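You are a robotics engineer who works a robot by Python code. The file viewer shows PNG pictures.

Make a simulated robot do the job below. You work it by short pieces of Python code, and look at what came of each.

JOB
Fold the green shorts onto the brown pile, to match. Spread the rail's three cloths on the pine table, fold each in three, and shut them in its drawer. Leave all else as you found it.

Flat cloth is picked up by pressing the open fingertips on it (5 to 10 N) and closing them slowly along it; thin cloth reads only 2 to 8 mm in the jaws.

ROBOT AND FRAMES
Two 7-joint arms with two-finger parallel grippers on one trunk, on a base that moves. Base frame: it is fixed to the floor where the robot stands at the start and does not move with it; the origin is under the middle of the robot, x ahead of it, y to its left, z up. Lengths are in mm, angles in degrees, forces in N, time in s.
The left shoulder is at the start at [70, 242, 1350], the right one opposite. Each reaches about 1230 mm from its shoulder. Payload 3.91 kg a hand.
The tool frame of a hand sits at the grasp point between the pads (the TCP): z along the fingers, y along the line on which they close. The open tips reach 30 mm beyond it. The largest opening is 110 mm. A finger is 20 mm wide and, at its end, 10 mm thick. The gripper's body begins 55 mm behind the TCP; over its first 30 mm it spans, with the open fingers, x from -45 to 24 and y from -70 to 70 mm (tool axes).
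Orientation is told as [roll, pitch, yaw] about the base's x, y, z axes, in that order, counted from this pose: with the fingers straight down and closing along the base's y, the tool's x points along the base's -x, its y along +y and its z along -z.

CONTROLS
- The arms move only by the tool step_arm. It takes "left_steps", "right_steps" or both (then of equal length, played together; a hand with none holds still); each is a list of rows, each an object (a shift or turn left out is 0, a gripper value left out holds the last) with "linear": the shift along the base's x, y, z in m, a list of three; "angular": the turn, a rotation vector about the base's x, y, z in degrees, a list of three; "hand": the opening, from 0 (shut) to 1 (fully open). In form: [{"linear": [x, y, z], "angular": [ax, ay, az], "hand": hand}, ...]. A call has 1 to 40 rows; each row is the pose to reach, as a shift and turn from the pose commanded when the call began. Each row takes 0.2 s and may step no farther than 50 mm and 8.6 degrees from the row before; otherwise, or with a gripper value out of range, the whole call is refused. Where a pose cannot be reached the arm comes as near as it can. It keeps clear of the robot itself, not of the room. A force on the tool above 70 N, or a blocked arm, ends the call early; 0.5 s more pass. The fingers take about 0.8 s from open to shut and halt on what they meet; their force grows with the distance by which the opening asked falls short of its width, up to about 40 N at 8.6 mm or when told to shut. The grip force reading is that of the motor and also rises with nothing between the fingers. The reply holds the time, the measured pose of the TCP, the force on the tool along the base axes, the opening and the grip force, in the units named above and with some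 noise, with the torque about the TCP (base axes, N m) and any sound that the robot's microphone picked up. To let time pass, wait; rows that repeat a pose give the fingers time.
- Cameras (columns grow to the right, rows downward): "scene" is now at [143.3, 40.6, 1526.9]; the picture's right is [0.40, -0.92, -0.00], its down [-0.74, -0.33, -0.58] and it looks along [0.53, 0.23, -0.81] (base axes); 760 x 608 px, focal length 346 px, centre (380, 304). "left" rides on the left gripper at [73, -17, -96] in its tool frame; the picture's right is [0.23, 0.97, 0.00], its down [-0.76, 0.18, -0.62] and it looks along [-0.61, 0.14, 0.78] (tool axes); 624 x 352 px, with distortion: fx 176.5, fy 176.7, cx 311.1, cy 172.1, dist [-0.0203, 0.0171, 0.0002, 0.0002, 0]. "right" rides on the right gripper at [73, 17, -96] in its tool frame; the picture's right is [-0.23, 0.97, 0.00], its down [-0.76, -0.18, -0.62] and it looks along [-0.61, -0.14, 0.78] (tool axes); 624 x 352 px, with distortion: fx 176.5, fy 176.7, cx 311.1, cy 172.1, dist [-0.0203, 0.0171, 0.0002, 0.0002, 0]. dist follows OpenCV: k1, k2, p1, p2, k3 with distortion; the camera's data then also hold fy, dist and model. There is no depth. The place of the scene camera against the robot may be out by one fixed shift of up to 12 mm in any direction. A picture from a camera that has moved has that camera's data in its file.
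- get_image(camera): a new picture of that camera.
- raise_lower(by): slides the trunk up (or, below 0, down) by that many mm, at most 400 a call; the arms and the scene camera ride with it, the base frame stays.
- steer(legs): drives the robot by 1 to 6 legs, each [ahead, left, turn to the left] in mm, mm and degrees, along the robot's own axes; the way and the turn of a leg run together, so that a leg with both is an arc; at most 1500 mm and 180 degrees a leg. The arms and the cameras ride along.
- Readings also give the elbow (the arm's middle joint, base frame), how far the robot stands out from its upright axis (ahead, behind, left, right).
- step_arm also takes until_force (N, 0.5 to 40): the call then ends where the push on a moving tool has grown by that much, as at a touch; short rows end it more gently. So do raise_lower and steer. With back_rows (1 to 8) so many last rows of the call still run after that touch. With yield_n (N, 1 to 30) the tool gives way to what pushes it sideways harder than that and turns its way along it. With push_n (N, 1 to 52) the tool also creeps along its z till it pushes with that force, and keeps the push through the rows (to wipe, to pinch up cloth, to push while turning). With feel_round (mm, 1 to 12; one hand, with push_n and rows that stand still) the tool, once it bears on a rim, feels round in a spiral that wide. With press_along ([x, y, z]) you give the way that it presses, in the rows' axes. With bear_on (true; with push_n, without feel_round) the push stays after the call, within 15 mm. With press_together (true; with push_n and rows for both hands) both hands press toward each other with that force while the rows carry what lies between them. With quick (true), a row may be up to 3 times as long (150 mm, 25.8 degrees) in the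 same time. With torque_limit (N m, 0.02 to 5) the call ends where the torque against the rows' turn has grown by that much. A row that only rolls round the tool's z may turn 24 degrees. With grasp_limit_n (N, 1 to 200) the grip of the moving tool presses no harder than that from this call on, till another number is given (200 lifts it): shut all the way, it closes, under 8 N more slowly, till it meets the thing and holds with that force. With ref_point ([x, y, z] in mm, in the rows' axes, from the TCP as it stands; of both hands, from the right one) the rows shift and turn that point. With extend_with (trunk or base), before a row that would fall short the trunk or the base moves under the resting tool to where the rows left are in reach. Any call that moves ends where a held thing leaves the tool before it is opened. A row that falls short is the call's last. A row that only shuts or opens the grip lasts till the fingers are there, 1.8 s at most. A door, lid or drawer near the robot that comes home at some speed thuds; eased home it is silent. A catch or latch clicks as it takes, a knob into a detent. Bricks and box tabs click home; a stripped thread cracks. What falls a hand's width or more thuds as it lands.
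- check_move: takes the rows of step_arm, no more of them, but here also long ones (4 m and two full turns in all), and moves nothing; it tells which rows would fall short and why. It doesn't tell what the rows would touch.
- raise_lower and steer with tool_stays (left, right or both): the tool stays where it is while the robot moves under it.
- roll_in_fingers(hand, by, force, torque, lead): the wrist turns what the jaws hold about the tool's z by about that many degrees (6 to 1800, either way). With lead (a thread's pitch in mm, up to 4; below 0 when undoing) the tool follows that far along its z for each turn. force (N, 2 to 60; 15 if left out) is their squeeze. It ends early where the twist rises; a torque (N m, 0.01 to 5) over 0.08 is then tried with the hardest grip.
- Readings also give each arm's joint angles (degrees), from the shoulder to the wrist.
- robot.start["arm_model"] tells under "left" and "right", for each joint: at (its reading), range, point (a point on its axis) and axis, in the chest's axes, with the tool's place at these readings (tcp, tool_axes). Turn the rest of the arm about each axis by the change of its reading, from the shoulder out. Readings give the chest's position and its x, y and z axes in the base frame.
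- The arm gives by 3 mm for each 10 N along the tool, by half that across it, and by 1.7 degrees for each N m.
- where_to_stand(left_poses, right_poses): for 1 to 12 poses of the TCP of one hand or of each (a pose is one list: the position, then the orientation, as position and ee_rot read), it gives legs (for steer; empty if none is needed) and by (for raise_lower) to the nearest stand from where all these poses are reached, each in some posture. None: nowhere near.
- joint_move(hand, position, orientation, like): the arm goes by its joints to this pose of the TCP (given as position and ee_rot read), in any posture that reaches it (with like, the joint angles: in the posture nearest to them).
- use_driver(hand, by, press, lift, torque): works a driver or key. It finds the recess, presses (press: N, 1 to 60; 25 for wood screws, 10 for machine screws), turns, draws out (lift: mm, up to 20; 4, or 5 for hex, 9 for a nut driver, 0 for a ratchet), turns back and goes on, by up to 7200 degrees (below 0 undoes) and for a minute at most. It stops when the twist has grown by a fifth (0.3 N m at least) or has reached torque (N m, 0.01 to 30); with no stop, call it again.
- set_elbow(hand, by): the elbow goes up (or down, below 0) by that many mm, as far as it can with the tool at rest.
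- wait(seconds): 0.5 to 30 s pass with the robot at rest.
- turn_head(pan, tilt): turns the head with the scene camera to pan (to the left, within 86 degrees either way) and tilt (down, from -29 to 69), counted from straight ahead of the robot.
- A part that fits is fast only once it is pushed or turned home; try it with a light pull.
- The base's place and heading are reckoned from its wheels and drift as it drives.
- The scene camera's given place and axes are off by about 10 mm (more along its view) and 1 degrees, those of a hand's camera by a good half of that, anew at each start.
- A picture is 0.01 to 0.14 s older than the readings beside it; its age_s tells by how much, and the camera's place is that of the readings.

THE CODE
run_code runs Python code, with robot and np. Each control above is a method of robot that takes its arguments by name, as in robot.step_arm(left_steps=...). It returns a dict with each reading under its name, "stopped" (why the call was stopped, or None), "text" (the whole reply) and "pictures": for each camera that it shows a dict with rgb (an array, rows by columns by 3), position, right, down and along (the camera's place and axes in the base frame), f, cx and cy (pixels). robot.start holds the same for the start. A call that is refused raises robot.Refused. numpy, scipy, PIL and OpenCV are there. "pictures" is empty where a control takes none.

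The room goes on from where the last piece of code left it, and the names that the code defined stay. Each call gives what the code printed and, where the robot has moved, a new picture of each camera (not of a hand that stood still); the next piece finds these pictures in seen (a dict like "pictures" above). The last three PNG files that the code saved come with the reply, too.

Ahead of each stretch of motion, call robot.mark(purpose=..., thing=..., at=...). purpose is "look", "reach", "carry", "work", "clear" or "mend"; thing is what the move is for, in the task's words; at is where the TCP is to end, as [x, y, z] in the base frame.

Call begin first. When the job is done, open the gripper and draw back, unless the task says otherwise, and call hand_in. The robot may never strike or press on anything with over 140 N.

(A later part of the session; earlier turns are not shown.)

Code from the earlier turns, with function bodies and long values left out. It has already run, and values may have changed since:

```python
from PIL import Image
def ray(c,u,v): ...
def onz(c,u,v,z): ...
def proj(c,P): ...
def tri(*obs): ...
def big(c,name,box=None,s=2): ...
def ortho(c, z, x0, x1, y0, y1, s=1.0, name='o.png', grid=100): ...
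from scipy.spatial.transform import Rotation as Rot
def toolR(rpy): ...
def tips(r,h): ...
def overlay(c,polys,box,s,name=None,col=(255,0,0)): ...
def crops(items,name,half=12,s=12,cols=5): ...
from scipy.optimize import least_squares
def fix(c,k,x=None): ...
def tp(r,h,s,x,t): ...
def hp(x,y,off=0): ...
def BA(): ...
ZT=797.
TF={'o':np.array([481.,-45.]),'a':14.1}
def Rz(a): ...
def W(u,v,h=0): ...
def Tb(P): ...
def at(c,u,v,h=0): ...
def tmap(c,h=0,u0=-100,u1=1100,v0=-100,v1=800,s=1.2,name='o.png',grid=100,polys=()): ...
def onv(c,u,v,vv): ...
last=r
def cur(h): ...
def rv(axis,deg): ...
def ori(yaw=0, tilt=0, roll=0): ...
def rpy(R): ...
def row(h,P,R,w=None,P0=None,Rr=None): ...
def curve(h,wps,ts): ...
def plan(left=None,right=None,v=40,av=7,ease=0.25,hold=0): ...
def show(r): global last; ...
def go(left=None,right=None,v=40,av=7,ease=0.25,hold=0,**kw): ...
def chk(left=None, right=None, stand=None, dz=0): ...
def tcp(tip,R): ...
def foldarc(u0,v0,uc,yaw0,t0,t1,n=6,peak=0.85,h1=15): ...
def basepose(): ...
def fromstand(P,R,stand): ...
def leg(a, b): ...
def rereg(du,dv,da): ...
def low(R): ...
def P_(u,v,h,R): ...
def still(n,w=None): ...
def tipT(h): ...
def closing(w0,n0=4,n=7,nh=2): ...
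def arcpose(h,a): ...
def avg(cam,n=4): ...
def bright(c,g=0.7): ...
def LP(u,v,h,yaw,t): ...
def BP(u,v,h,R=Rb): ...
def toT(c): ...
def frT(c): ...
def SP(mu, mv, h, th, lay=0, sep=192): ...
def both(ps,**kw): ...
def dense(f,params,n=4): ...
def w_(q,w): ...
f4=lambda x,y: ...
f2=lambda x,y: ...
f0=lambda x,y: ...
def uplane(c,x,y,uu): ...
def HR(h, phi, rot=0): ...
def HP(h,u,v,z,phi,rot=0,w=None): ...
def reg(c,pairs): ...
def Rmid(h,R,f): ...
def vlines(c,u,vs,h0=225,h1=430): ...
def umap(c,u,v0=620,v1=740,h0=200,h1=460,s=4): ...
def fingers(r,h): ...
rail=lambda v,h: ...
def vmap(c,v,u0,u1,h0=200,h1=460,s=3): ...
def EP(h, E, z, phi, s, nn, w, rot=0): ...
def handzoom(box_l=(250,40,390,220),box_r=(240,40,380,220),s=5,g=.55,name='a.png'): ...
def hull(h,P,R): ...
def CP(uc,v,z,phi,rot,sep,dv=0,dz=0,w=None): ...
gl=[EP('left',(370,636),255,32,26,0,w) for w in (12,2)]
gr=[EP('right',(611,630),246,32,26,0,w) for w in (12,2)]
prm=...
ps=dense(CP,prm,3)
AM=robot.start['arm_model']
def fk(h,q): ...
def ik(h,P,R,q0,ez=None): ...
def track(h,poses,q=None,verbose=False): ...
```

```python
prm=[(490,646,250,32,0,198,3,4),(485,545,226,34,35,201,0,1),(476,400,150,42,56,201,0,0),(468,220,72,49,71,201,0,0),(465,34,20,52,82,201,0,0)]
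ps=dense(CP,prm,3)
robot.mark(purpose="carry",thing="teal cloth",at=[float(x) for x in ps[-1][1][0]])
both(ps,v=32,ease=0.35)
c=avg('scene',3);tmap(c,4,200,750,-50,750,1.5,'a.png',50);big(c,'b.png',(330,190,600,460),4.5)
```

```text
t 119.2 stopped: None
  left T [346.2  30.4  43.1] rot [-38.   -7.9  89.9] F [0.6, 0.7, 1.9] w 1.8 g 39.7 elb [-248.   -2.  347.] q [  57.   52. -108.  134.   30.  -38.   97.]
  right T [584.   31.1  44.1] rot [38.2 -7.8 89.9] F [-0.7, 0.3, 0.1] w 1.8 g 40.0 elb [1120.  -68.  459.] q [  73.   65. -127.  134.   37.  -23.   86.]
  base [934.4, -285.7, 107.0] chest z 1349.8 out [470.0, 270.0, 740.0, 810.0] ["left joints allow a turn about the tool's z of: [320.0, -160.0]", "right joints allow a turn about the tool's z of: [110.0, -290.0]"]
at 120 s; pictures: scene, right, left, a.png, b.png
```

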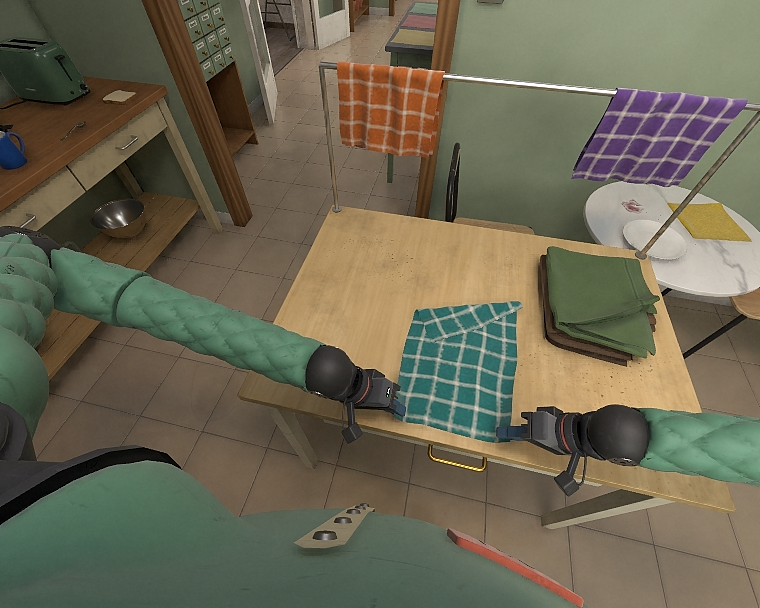

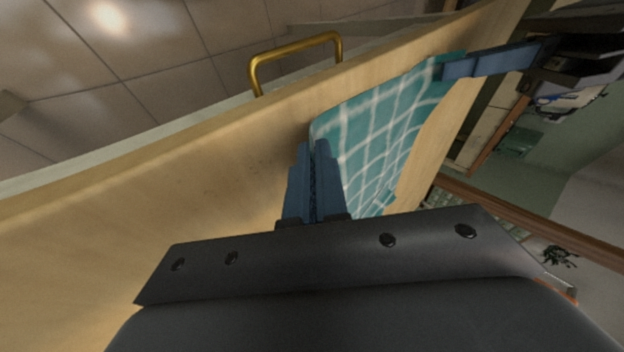

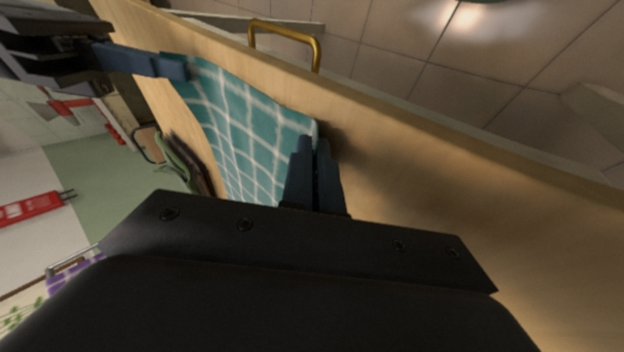

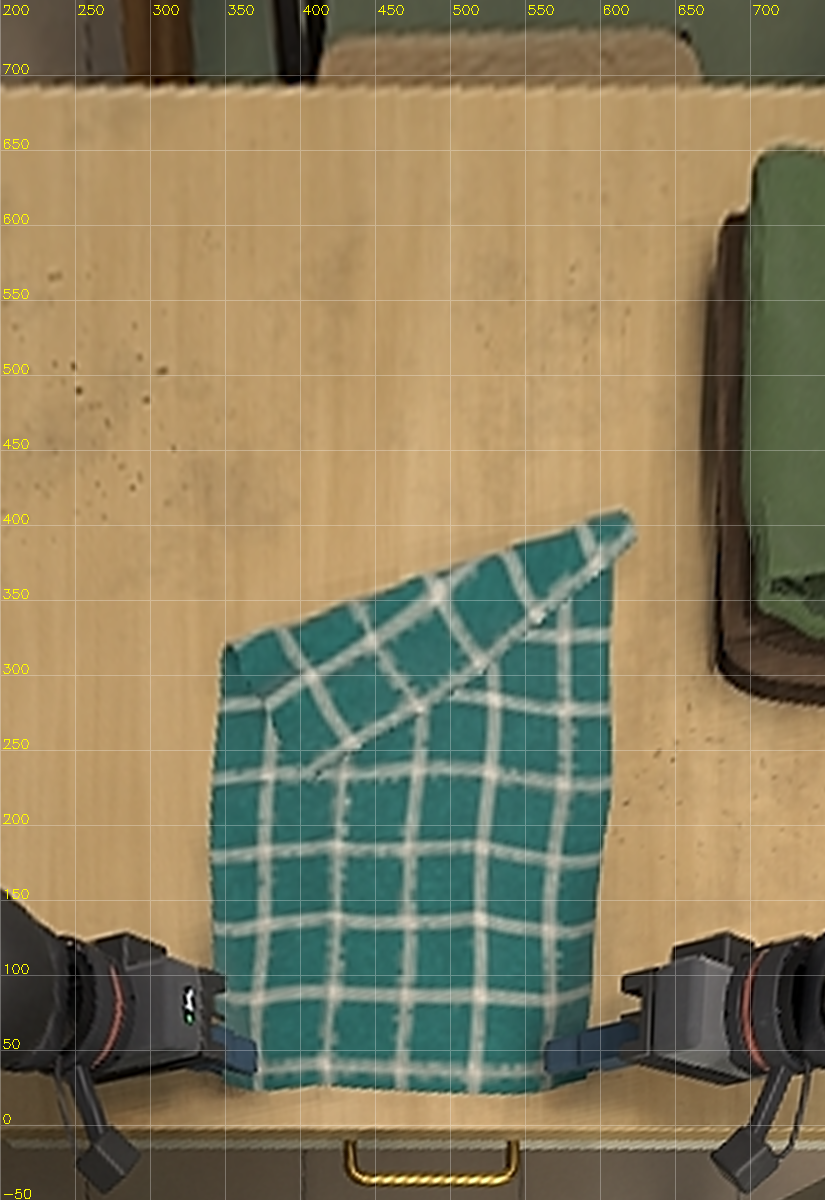

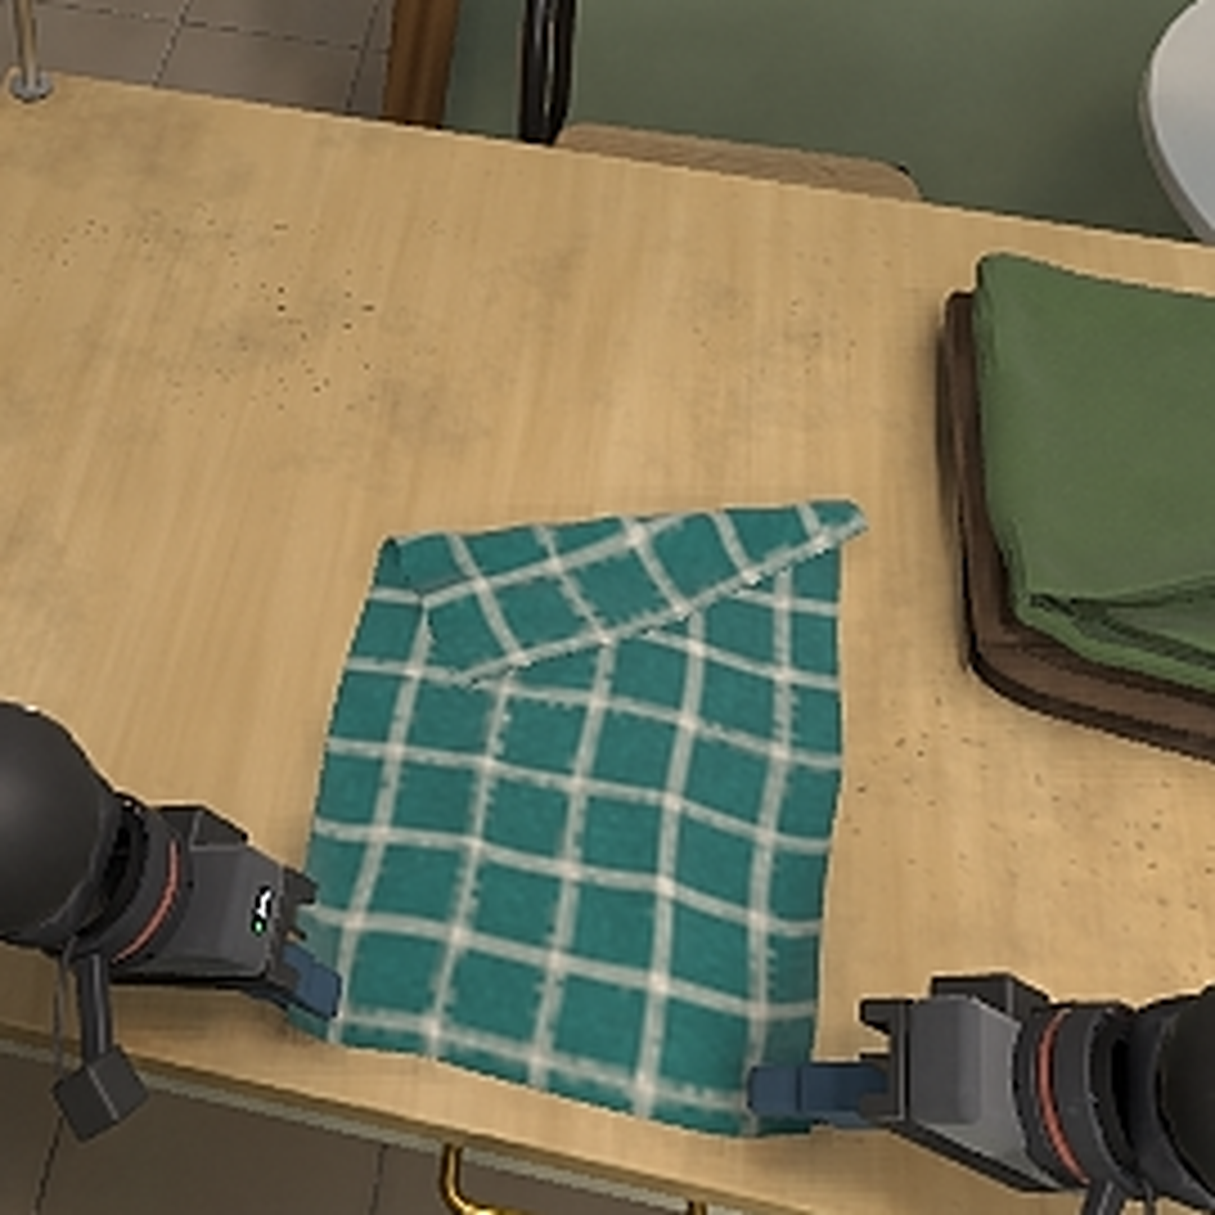

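```python
up=[(465,34,20,52,82,201,0,0),(465,170,200,50,82,201,0,0),(465,360,385,46,84,201,0,0),(465,490,435,45,85,201,0,0)]
dn=[(465,490,435,45,85,201,0,0),(465,455,385,45,85,201,0,0),(465,240,190,49,83,201,0,0),(465,34,18,52,82,201,0,0)]
p1,p2=dense(CP,up,3),dense(CP,dn,3)
t=chk([q[0] for q in p1+p2],[q[1] for q in p1+p2]);print(t)
if t.startswith('every'):
    robot.mark(purpose="mend",thing="teal cloth",at=[float(x) for x in p2[-1][1][0]])
    both(p1,v=38,ease=0.7)
    c=avg('scene',2);big(c,'b.png',(330,20,640,340),3.5)
```

```text
every row is in reach
t 124.9 stopped: None
  left T [343.3 487.8 456. ] rot [-44.9  -5.1  90.2] F [1.1, 0.9, 2.1] w 1.8 g 40.1 elb [-170.  134.  577.] q [ 93.  41. -90.  94. 119. -54.  43.]
  right T [586.6 487.6 455.7] rot [44.6 -5.2 90.3] F [-0.9, -0.1, 0.0] w 1.8 g 40.0 elb [1030.   69.  613.] q [100.  49. -99.  93. 131. -57.  29.]
  base [934.4, -285.7, 107.0] chest z 1348.2 out [920.0, 270.0, 650.0, 720.0] ["left joints allow a turn about the tool's z of: [220.0, -150.0]", "right joints allow a turn about the tool's z of: [160.0, -210.0]"]
at 126 s; pictures: scene, right, left, b.png
```

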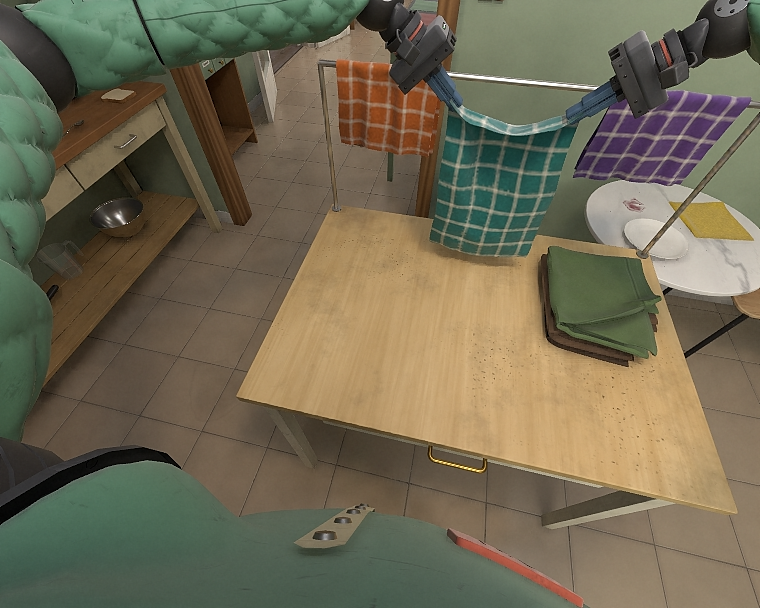

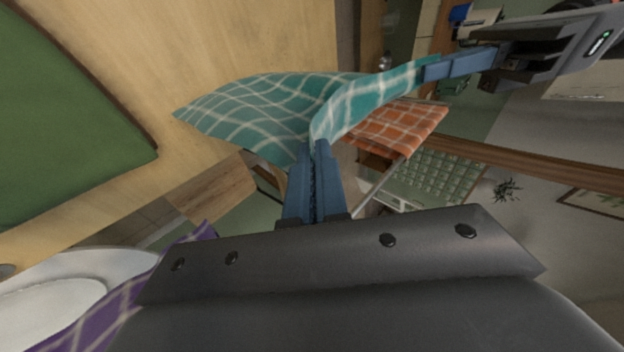

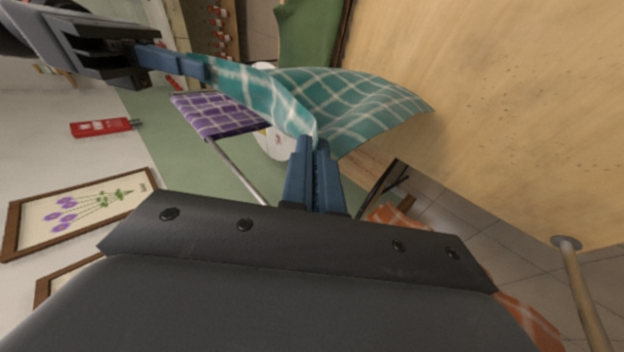

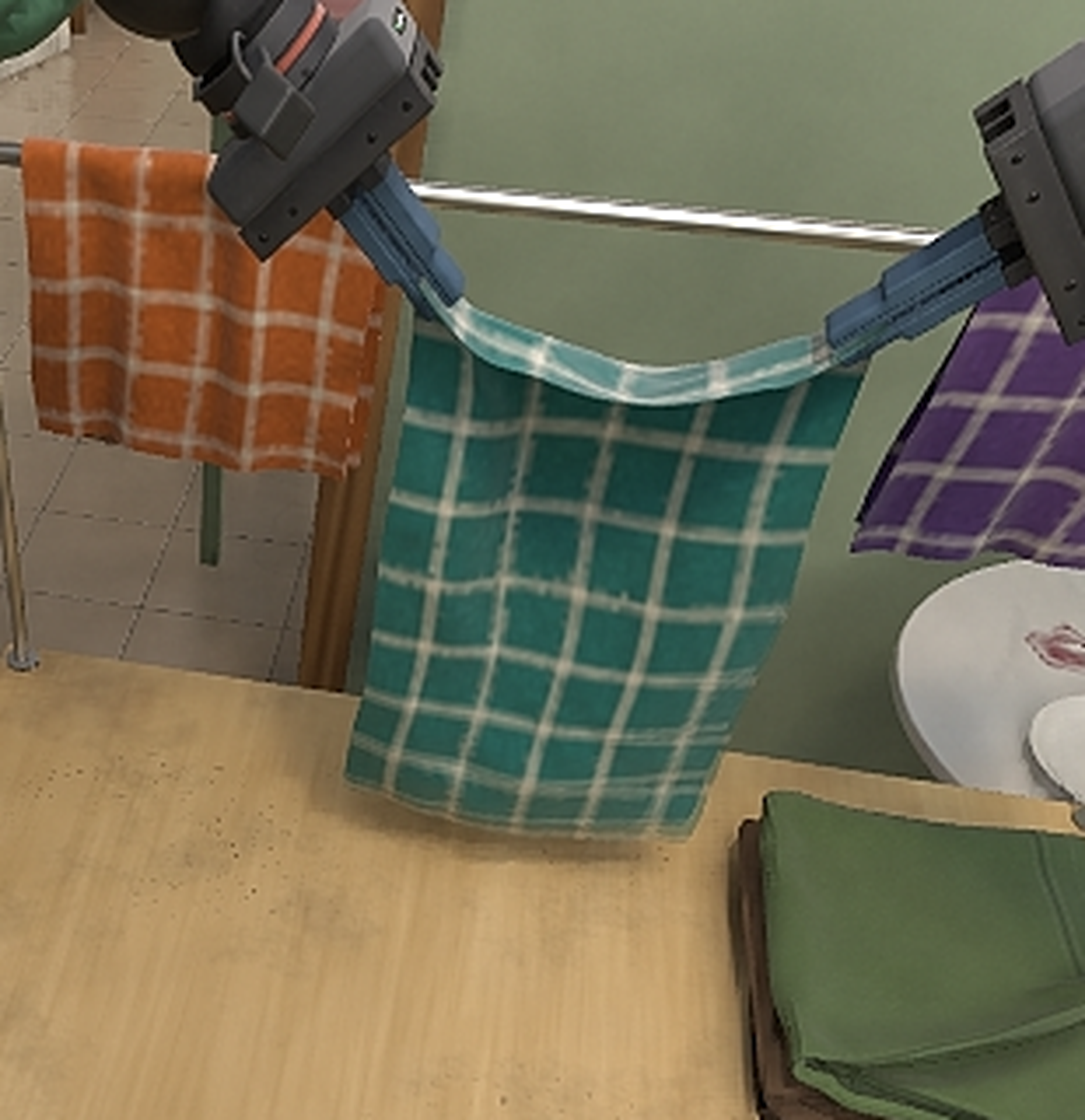

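```python
dn=[(465,490,435,45,85,201,0,0),(465,455,385,45,85,205,0,0),(465,240,190,49,83,206,0,0),(465,34,18,52,82,206,0,0)]
both(dense(CP,dn,3),v=30,ease=0.5)
c=avg('scene',3);tmap(c,4,200,750,-50,550,1.8,'a.png',50);
```

```text
t 132.8 stopped: None
  left T [343.3  31.   41.6] rot [-38.2  -7.6  89.8] F [0.8, 0.9, 2.1] w 1.8 g 40.3 elb [-252.   -9.  344.] q [  56.   53. -107.  134.   31.  -38.   95.]
  right T [586.7  31.   42. ] rot [38.2 -7.9 89.6] F [-0.5, 0.5, 0.5] w 1.8 g 39.9 elb [1128.  -94.  440.] q [  66.   67. -119.  134.   42.  -25.   79.]
  base [934.4, -285.7, 107.0] chest z 1349.4 out [460.0, 270.0, 740.0, 820.0] ["left joints allow a turn about the tool's z of: [320.0, -160.0]", "right joints allow a turn about the tool's z of: [110.0, -290.0]"]
at 133 s; pictures: scene, right, left, a.png
```

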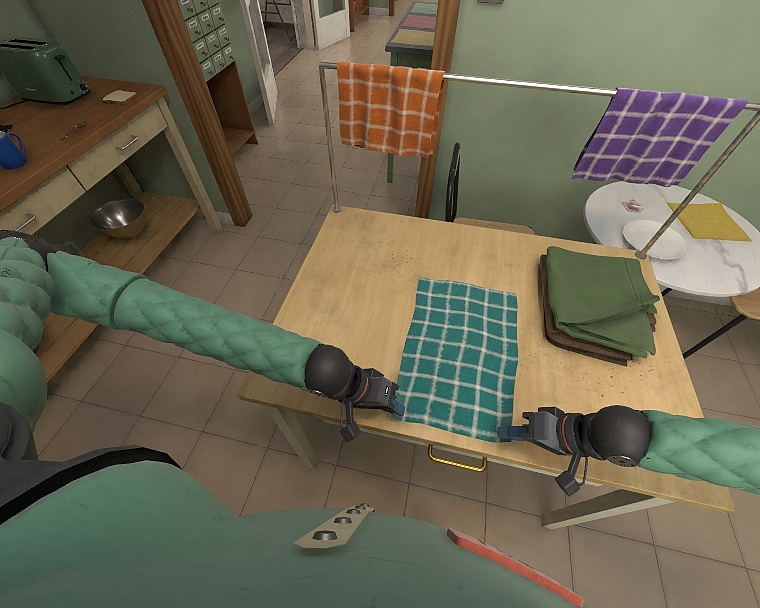

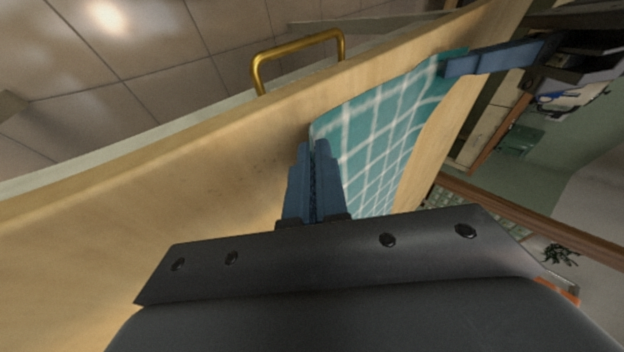

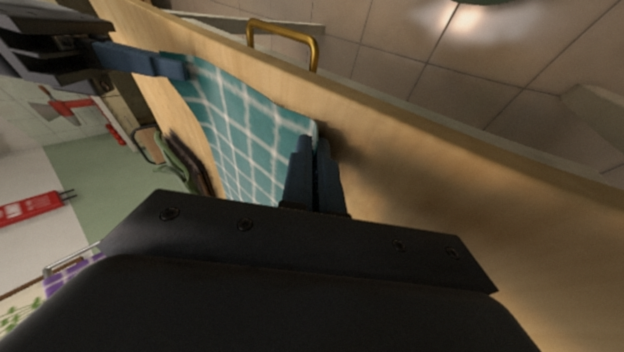

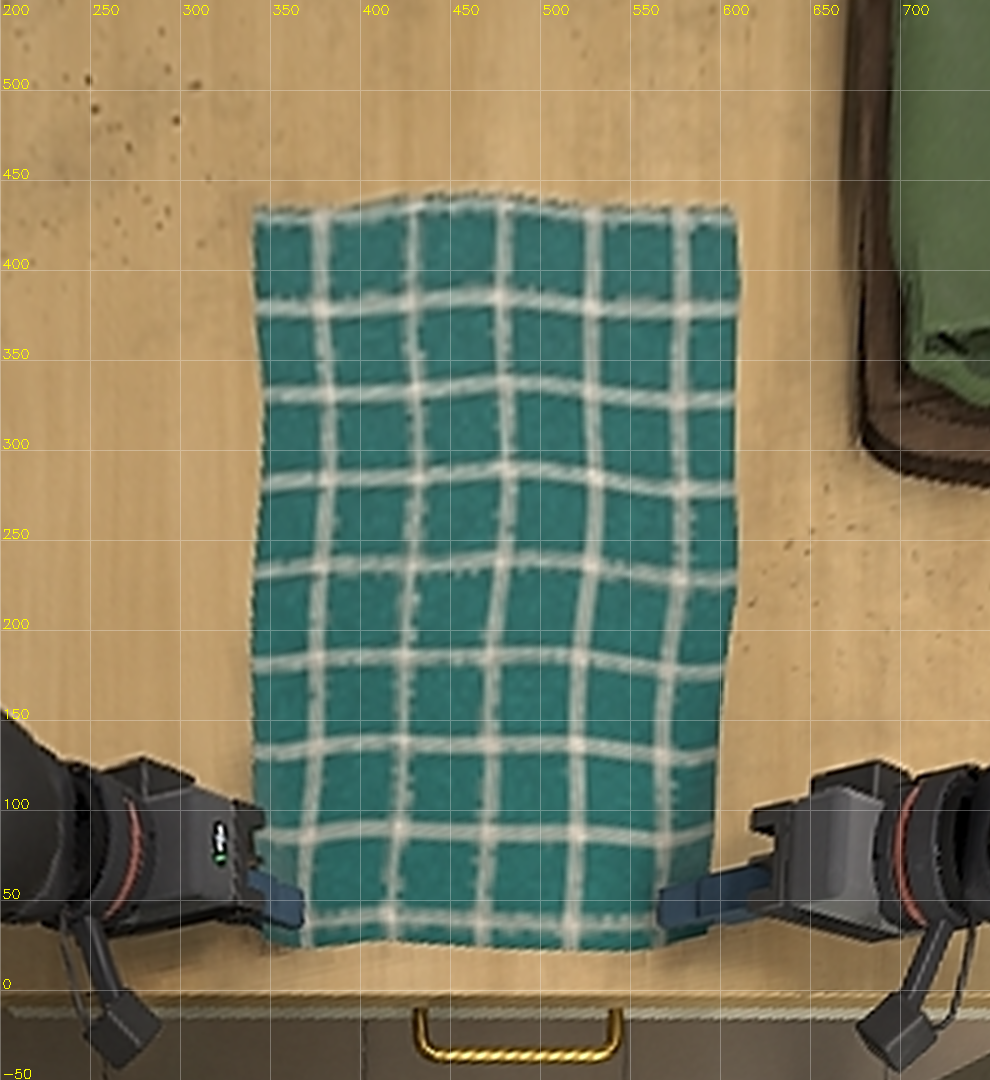

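```python
def FP(ul,ur,v,h,t,w=None,dv=0):
    R=ori(90,t);return (P_(ul,v+dv,h,R),R,w),(P_(ur,v-dv,h,R),R,w)
robot.mark(purpose="clear",thing="teal cloth",at=[float(x) for x in CP(465,36,24,52,82,290)[1][0]])
a=CP(465,34,20,52,82,214,0,0,16);b=CP(465,36,24,52,82,290,0,0,22)
both([a,b],v=11,ease=0.3)
e=FP(371,579,418,45,-35,30)
m=[(P_(325,190,95,ori(90,0,0)),Rmid('left',e[0][1],.45),26),(P_(610,190,95,ori(90,0,0)),Rmid('right',e[1][1],.45),26)]
robot.mark(purpose="reach",thing="teal cloth",at=[float(x) for x in FP(371,579,418,3,-35)[1][0]])
pl=plan([m[0],e[0]],[m[1],e[1]],v=40);t=robot.check_move(**pl)['text'];print(t)
if t.startswith('every'): show(robot.step_arm(**pl))
c=avg('scene',3)
Image.fromarray(np.hstack([tmap(c,4,280,680,-30,520,1.6,None,50),np.vstack([tmap(bright(avg('left')),4,280,480,245,520,1.6,None,50),tmap(bright(avg('right')),4,480,680,245,520,1.6,None,50)])])).save('a.png')
```

```text
t 134.3 stopped: None
  left T [301.3  32.7  48.1] rot [-38.   -8.4  90.3] F [0.9, 1.0, 2.1] w 20.9 g 0.1 elb [-284.  -36.  374.] q [  58.   58. -109.  135.   32.  -35.   92.]
  right T [628.7  32.1  47.1] rot [38.3 -7.9 90.1] F [-0.6, 0.3, 0.2] w 20.9 g 0.1 elb [1145. -121.  472.] q [  73.   72. -125.  133.   52.  -21.   67.]
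  base [934.4, -285.7, 107.0] chest z 1348.6 out [440.0, 270.0, 770.0, 840.0] ["left joints allow a turn about the tool's z of: [310.0, -160.0]", "right joints allow a turn about the tool's z of: [120.0, -260.0]"]
every row is in reach
t 137.4 stopped: None
  left T [371.  434.1  75.6] rot [-0.1 35.  89.8] F [0.2, 0.0, -0.4] w 29.9 g 0.0 elb [ 38. 221. 454.] q [  81.   17. -111.   66.  117.  -88.   45.]
  right T [578.4 434.6  76.5] rot [ 0.  35.  90.3] F [0.1, -0.7, 0.8] w 29.9 g 0.2 elb [853. 192. 488.] q [  85.   26. -117.   71.  118.  -87.   37.]
  base [934.4, -285.7, 107.0] chest z 1348.6 out [990.0, 270.0, 460.0, 550.0] ["left joints allow a turn about the tool's z of: [220.0, -140.0]", "right joints allow a turn about the tool's z of: [140.0, -210.0]"]
at 137 s; pictures: scene, right, left, a.png
```

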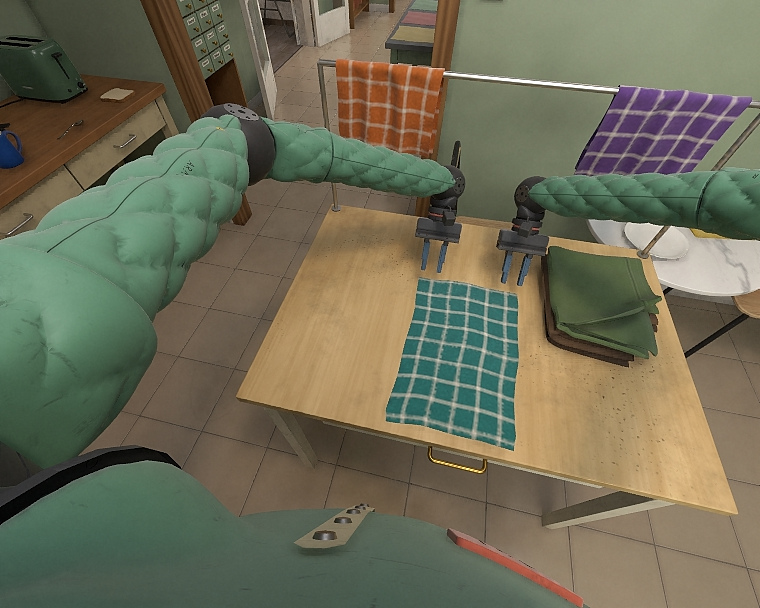

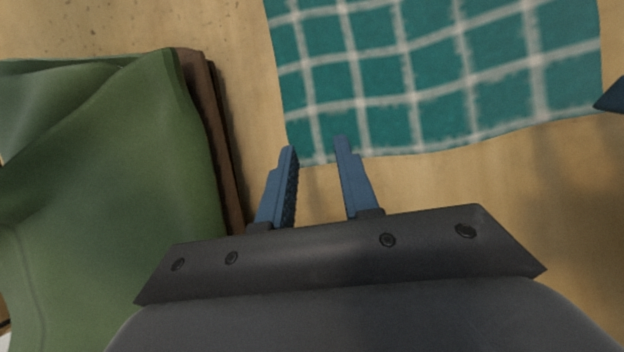

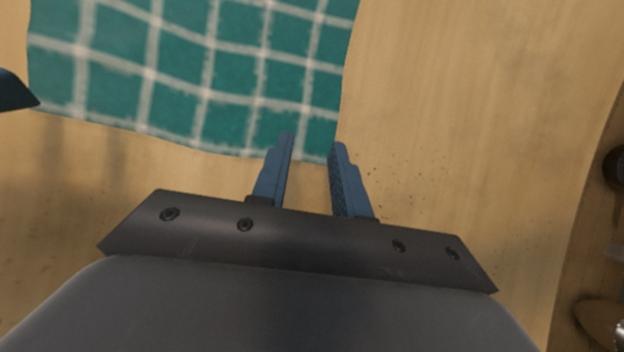

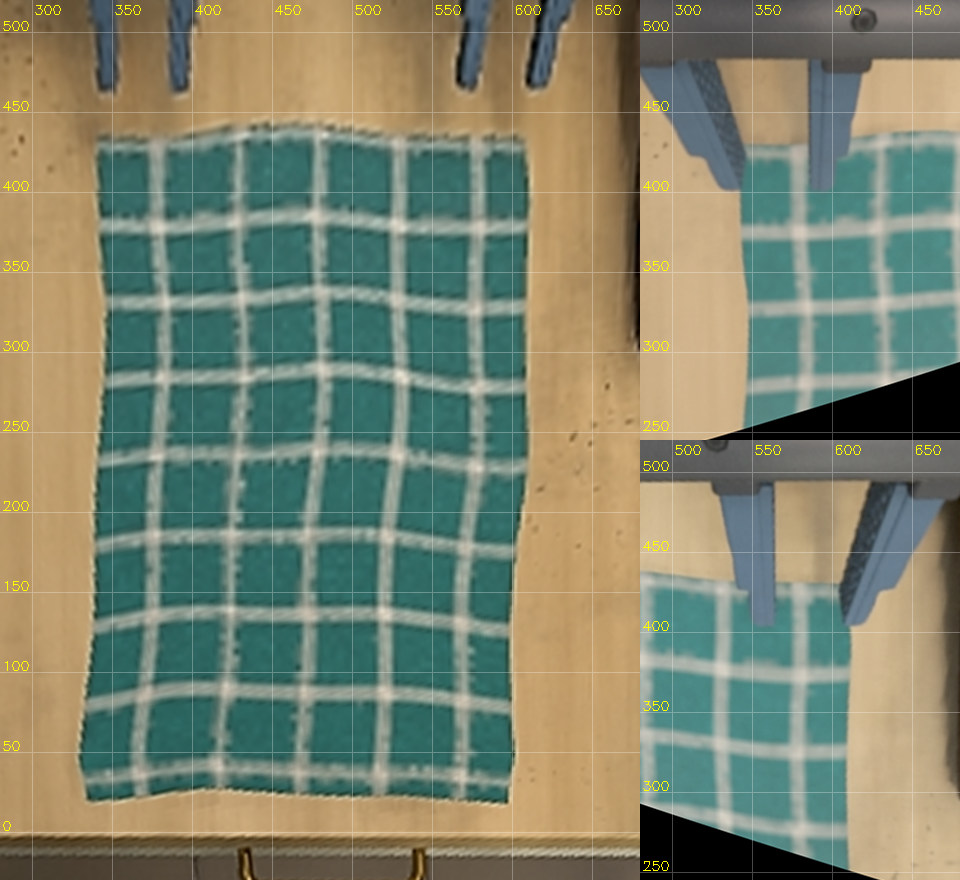

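```python
def pinch(w0,N=7,n0=6,n=5,inward=True):
    kw={}
    for h,sg in(('left',1),('right',-1)):
        rows=still(n0,w0)
        for k in range(n):
            f=(k+1)/n;d=Rz(TF['a'])@np.array([sg*f*(w0-4)/2*inward,0,0])/1000
            rows.append({'linear':[float(x) for x in d],'hand':float(w0*(1-f)/110)})
        kw[h+'_steps']=rows+[rows[-1]]
    r=show(robot.step_arm(**kw,push_n=N,press_along=[0,0,-1]));print(tipT('left'),tipT('right'));return r
both([FP(371,580,413,7,-35,30)],v=16,ease=0.6)
pinch(30)
handzoom((250,70,390,200),(240,70,380,200))
```

```text
t 138.8 stopped: None
  left T [371.5 430.7  36.3] rot [ 0.  35.2 89.8] F [0.0, 0.3, -0.4] w 29.9 g 0.1 elb [ 48. 218. 427.] q [  78.   16. -111.   64.  116.  -87.   44.]
  right T [580.2 431.6  36. ] rot [ 0.  35.1 89.8] F [-0.1, -0.6, 0.8] w 29.9 g 0.1 elb [845. 191. 460.] q [  81.   25. -117.   68.  117.  -86.   36.]
  base [934.4, -285.7, 107.0] chest z 1348.6 out [980.0, 270.0, 450.0, 540.0] ["left joints allow a turn about the tool's z of: [210.0, -140.0]", "right joints allow a turn about the tool's z of: [140.0, -210.0]"]
t 141.3 stopped: None
  left T [383.8 431.9  34.7] rot [ 0.2 35.3 90.2] F [-1.5, -0.3, 5.5] w 2.2 g 27.3 elb [ 60. 219. 422.] q [  77.   14. -110.   62.  116.  -88.   44.]
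  right T [567.  431.8  34.7] rot [-0.2 34.9 89.8] F [2.3, -0.9, 9.5] w 0.0 g 30.2 elb [837. 194. 456.] q [  81.   24. -116.   68.  117.  -86.   37.]
  base [934.4, -285.7, 107.0] chest z 1348.6 out [980.0, 270.0, 440.0, 540.0] ["left joints allow a turn about the tool's z of: [210.0, -140.0]", "right joints allow a turn about the tool's z of: [140.0, -210.0]"]
[383.8 414.5   4.4] [567.  414.7   4.4]
at 141 s; pictures: scene, right, left, a.png
```

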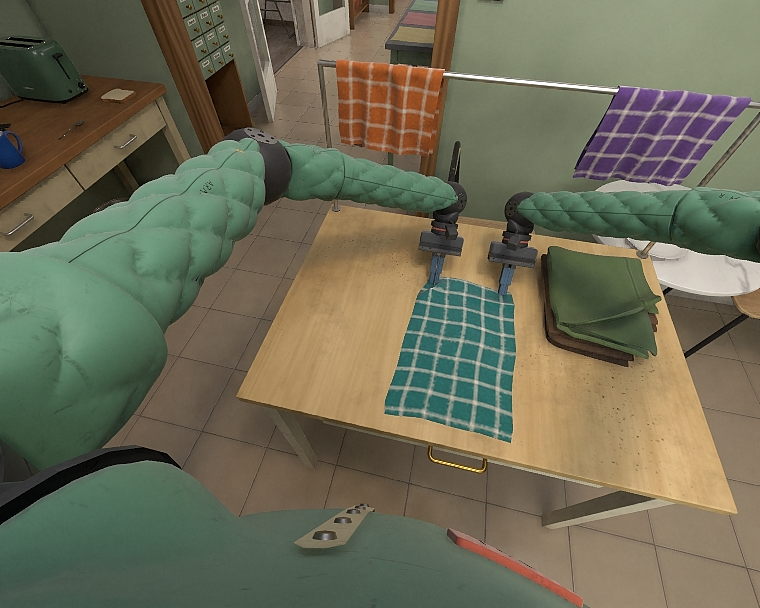

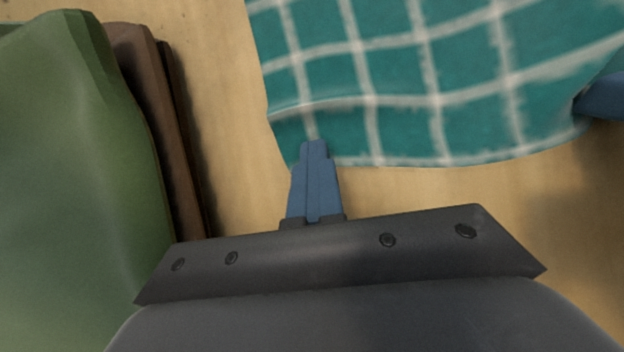

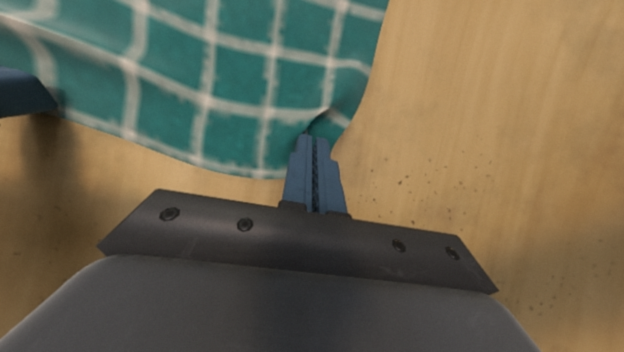

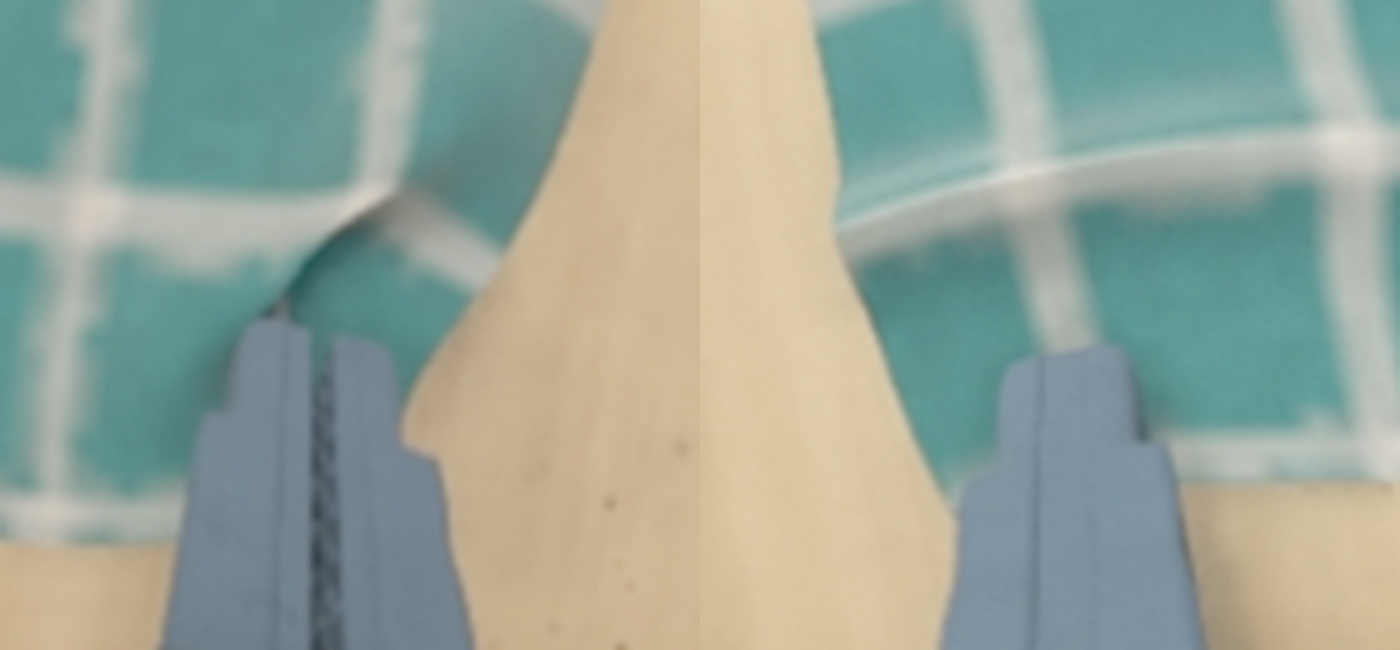

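```python
c=avg('scene',3)
Image.fromarray(np.hstack([tmap(c,4,280,680,-30,520,1.8,None,50),np.vstack([tmap(bright(avg('left')),4,280,520,245,520,1.8,None,50),tmap(bright(avg('right')),4,440,680,245,520,1.8,None,50)])])).save('a.png')
big(bright(c),'b.png',(395,240,545,340),9)
```

```text
at 141 s; pictures: a.png, b.png
```

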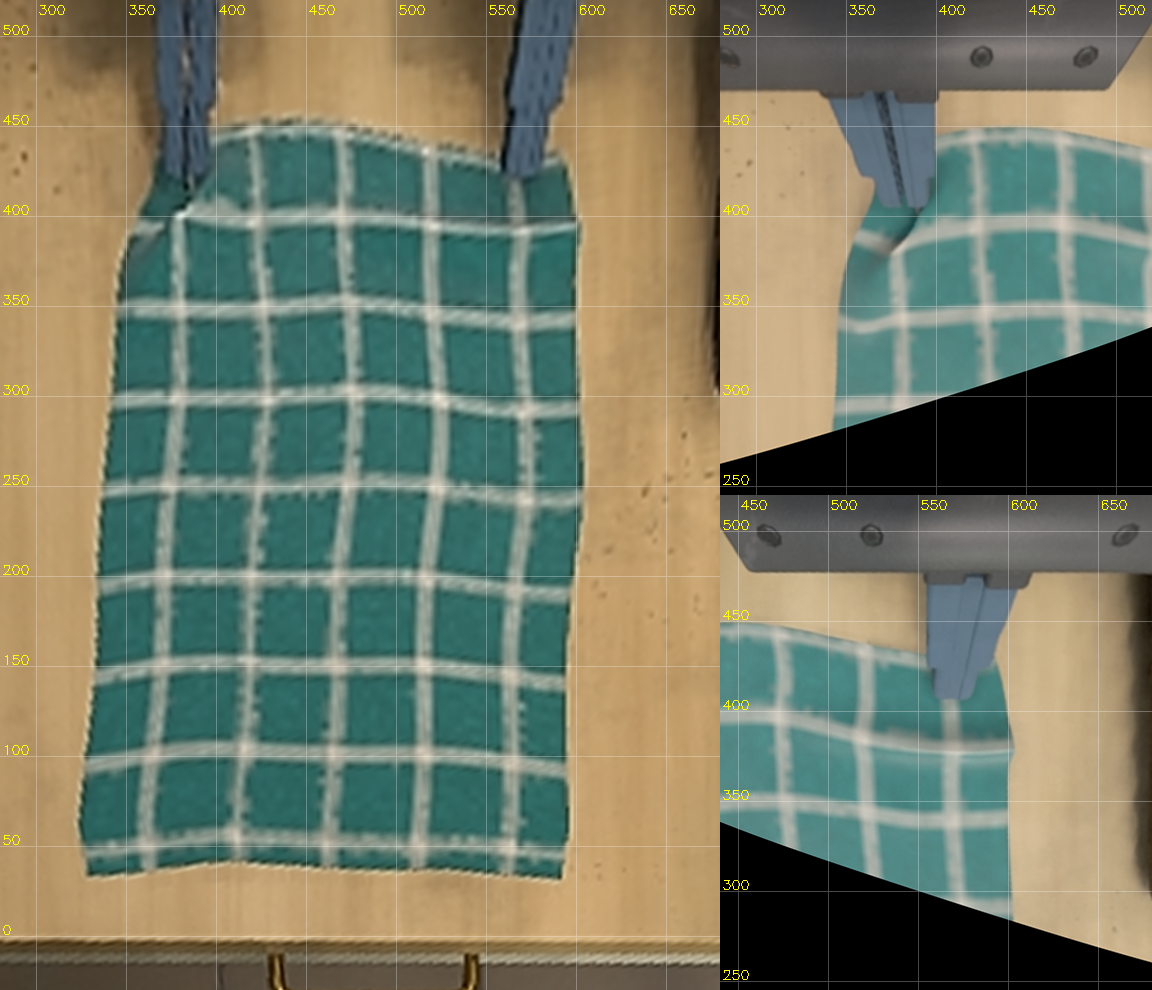

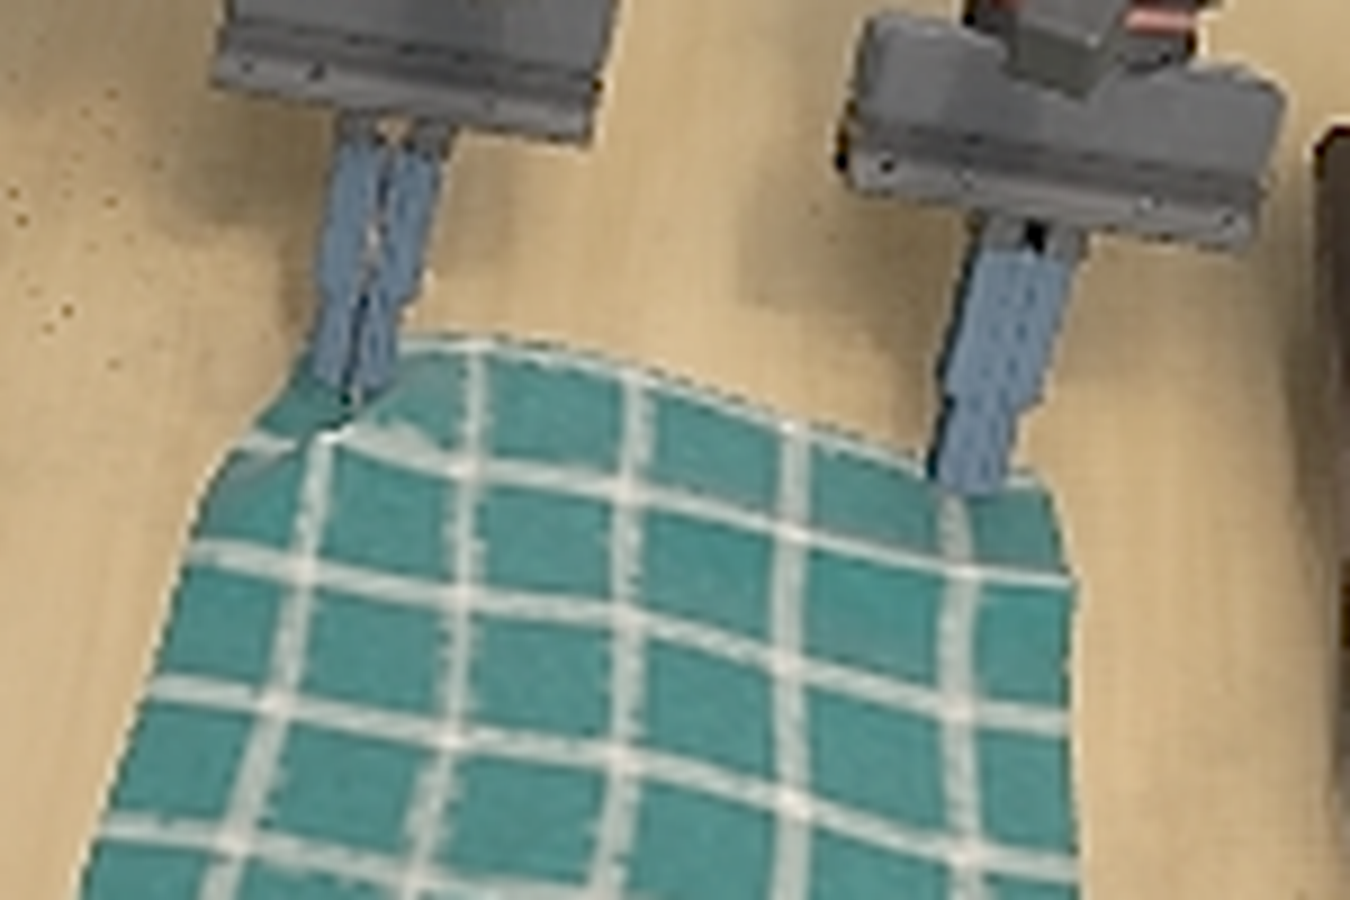

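```python
def pinch1(h,w0,N=7,n0=5,n=6,inw=1.0):
    sg=1 if h=='left' else -1;rows=still(n0,w0)
    for k in range(n):
        f=(k+1)/n;d=Rz(TF['a'])@np.array([sg*f*(w0-4)/2*inw,0,0])/1000
        rows.append({'linear':[float(x) for x in d],'hand':float(w0*(1-f)/110)})
    r=show(robot.step_arm(**{h+'_steps':rows+[rows[-1]]},push_n=N,press_along=[0,0,-1]));print(tipT('left'),tipT('right'));return r
robot.mark(purpose="mend",thing="teal cloth",at=[float(x) for x in LP(535,407,4,90,-30)[0]])
go(right=[LP(565,413,22,90,-34)+(8,),LP(553,408,22,90,-31)+(55,),LP(553,407,7,90,-30)+(55,)],v=7,ease=0.2)
pinch1('right',55,inw=0.75)
handzoom((250,70,390,200),(240,70,380,200))
c=avg('scene',3);tmap(c,4,280,680,-30,520,1.6,'b.png',50);
```

```text
t 143.5 stopped: None
  left T [383.8 431.8  34.8] rot [ 0.2 35.1 90.2] F [-1.4, -0.4, 6.3] w 2.2 g 27.6 elb [ 60. 218. 423.] q [  77.   14. -110.   62.  116.  -87.   44.]
  right T [553.3 421.2  35.7] rot [ 0.  30.1 90. ] F [0.0, -0.2, 1.3] w 55.1 g 0.0 elb [847. 191. 466.] q [  82.   26. -117.   73.  114.  -80.   40.]
  base [934.4, -285.7, 107.0] chest z 1348.8 out [980.0, 270.0, 440.0, 550.0] ["right joints allow a turn about the tool's z of: [140.0, -210.0]"]
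t 146.6 stopped: None
  left T [383.8 431.8  34.8] rot [ 0.2 35.1 90.2] F [-1.4, 0.1, 6.4] w 2.2 g 27.8 elb [ 60. 219. 422.] q [  77.   14. -110.   62.  116.  -88.   44.]
  right T [533.7 422.3  35.5] rot [ 0.2 29.9 90. ] F [1.0, -0.3, 6.7] w 2.5 g 8.6 elb [835. 196. 461.] q [  82.   24. -116.   72.  113.  -80.   41.]
  base [934.4, -285.7, 107.0] chest z 1348.8 out [980.0, 270.0, 440.0, 530.0] ["right joints allow a turn about the tool's z of: [140.0, -210.0]"]
[383.8 414.5   4.5] [533.6 407.3   4.5]
at 147 s; pictures: scene, right, a.png, b.png
```

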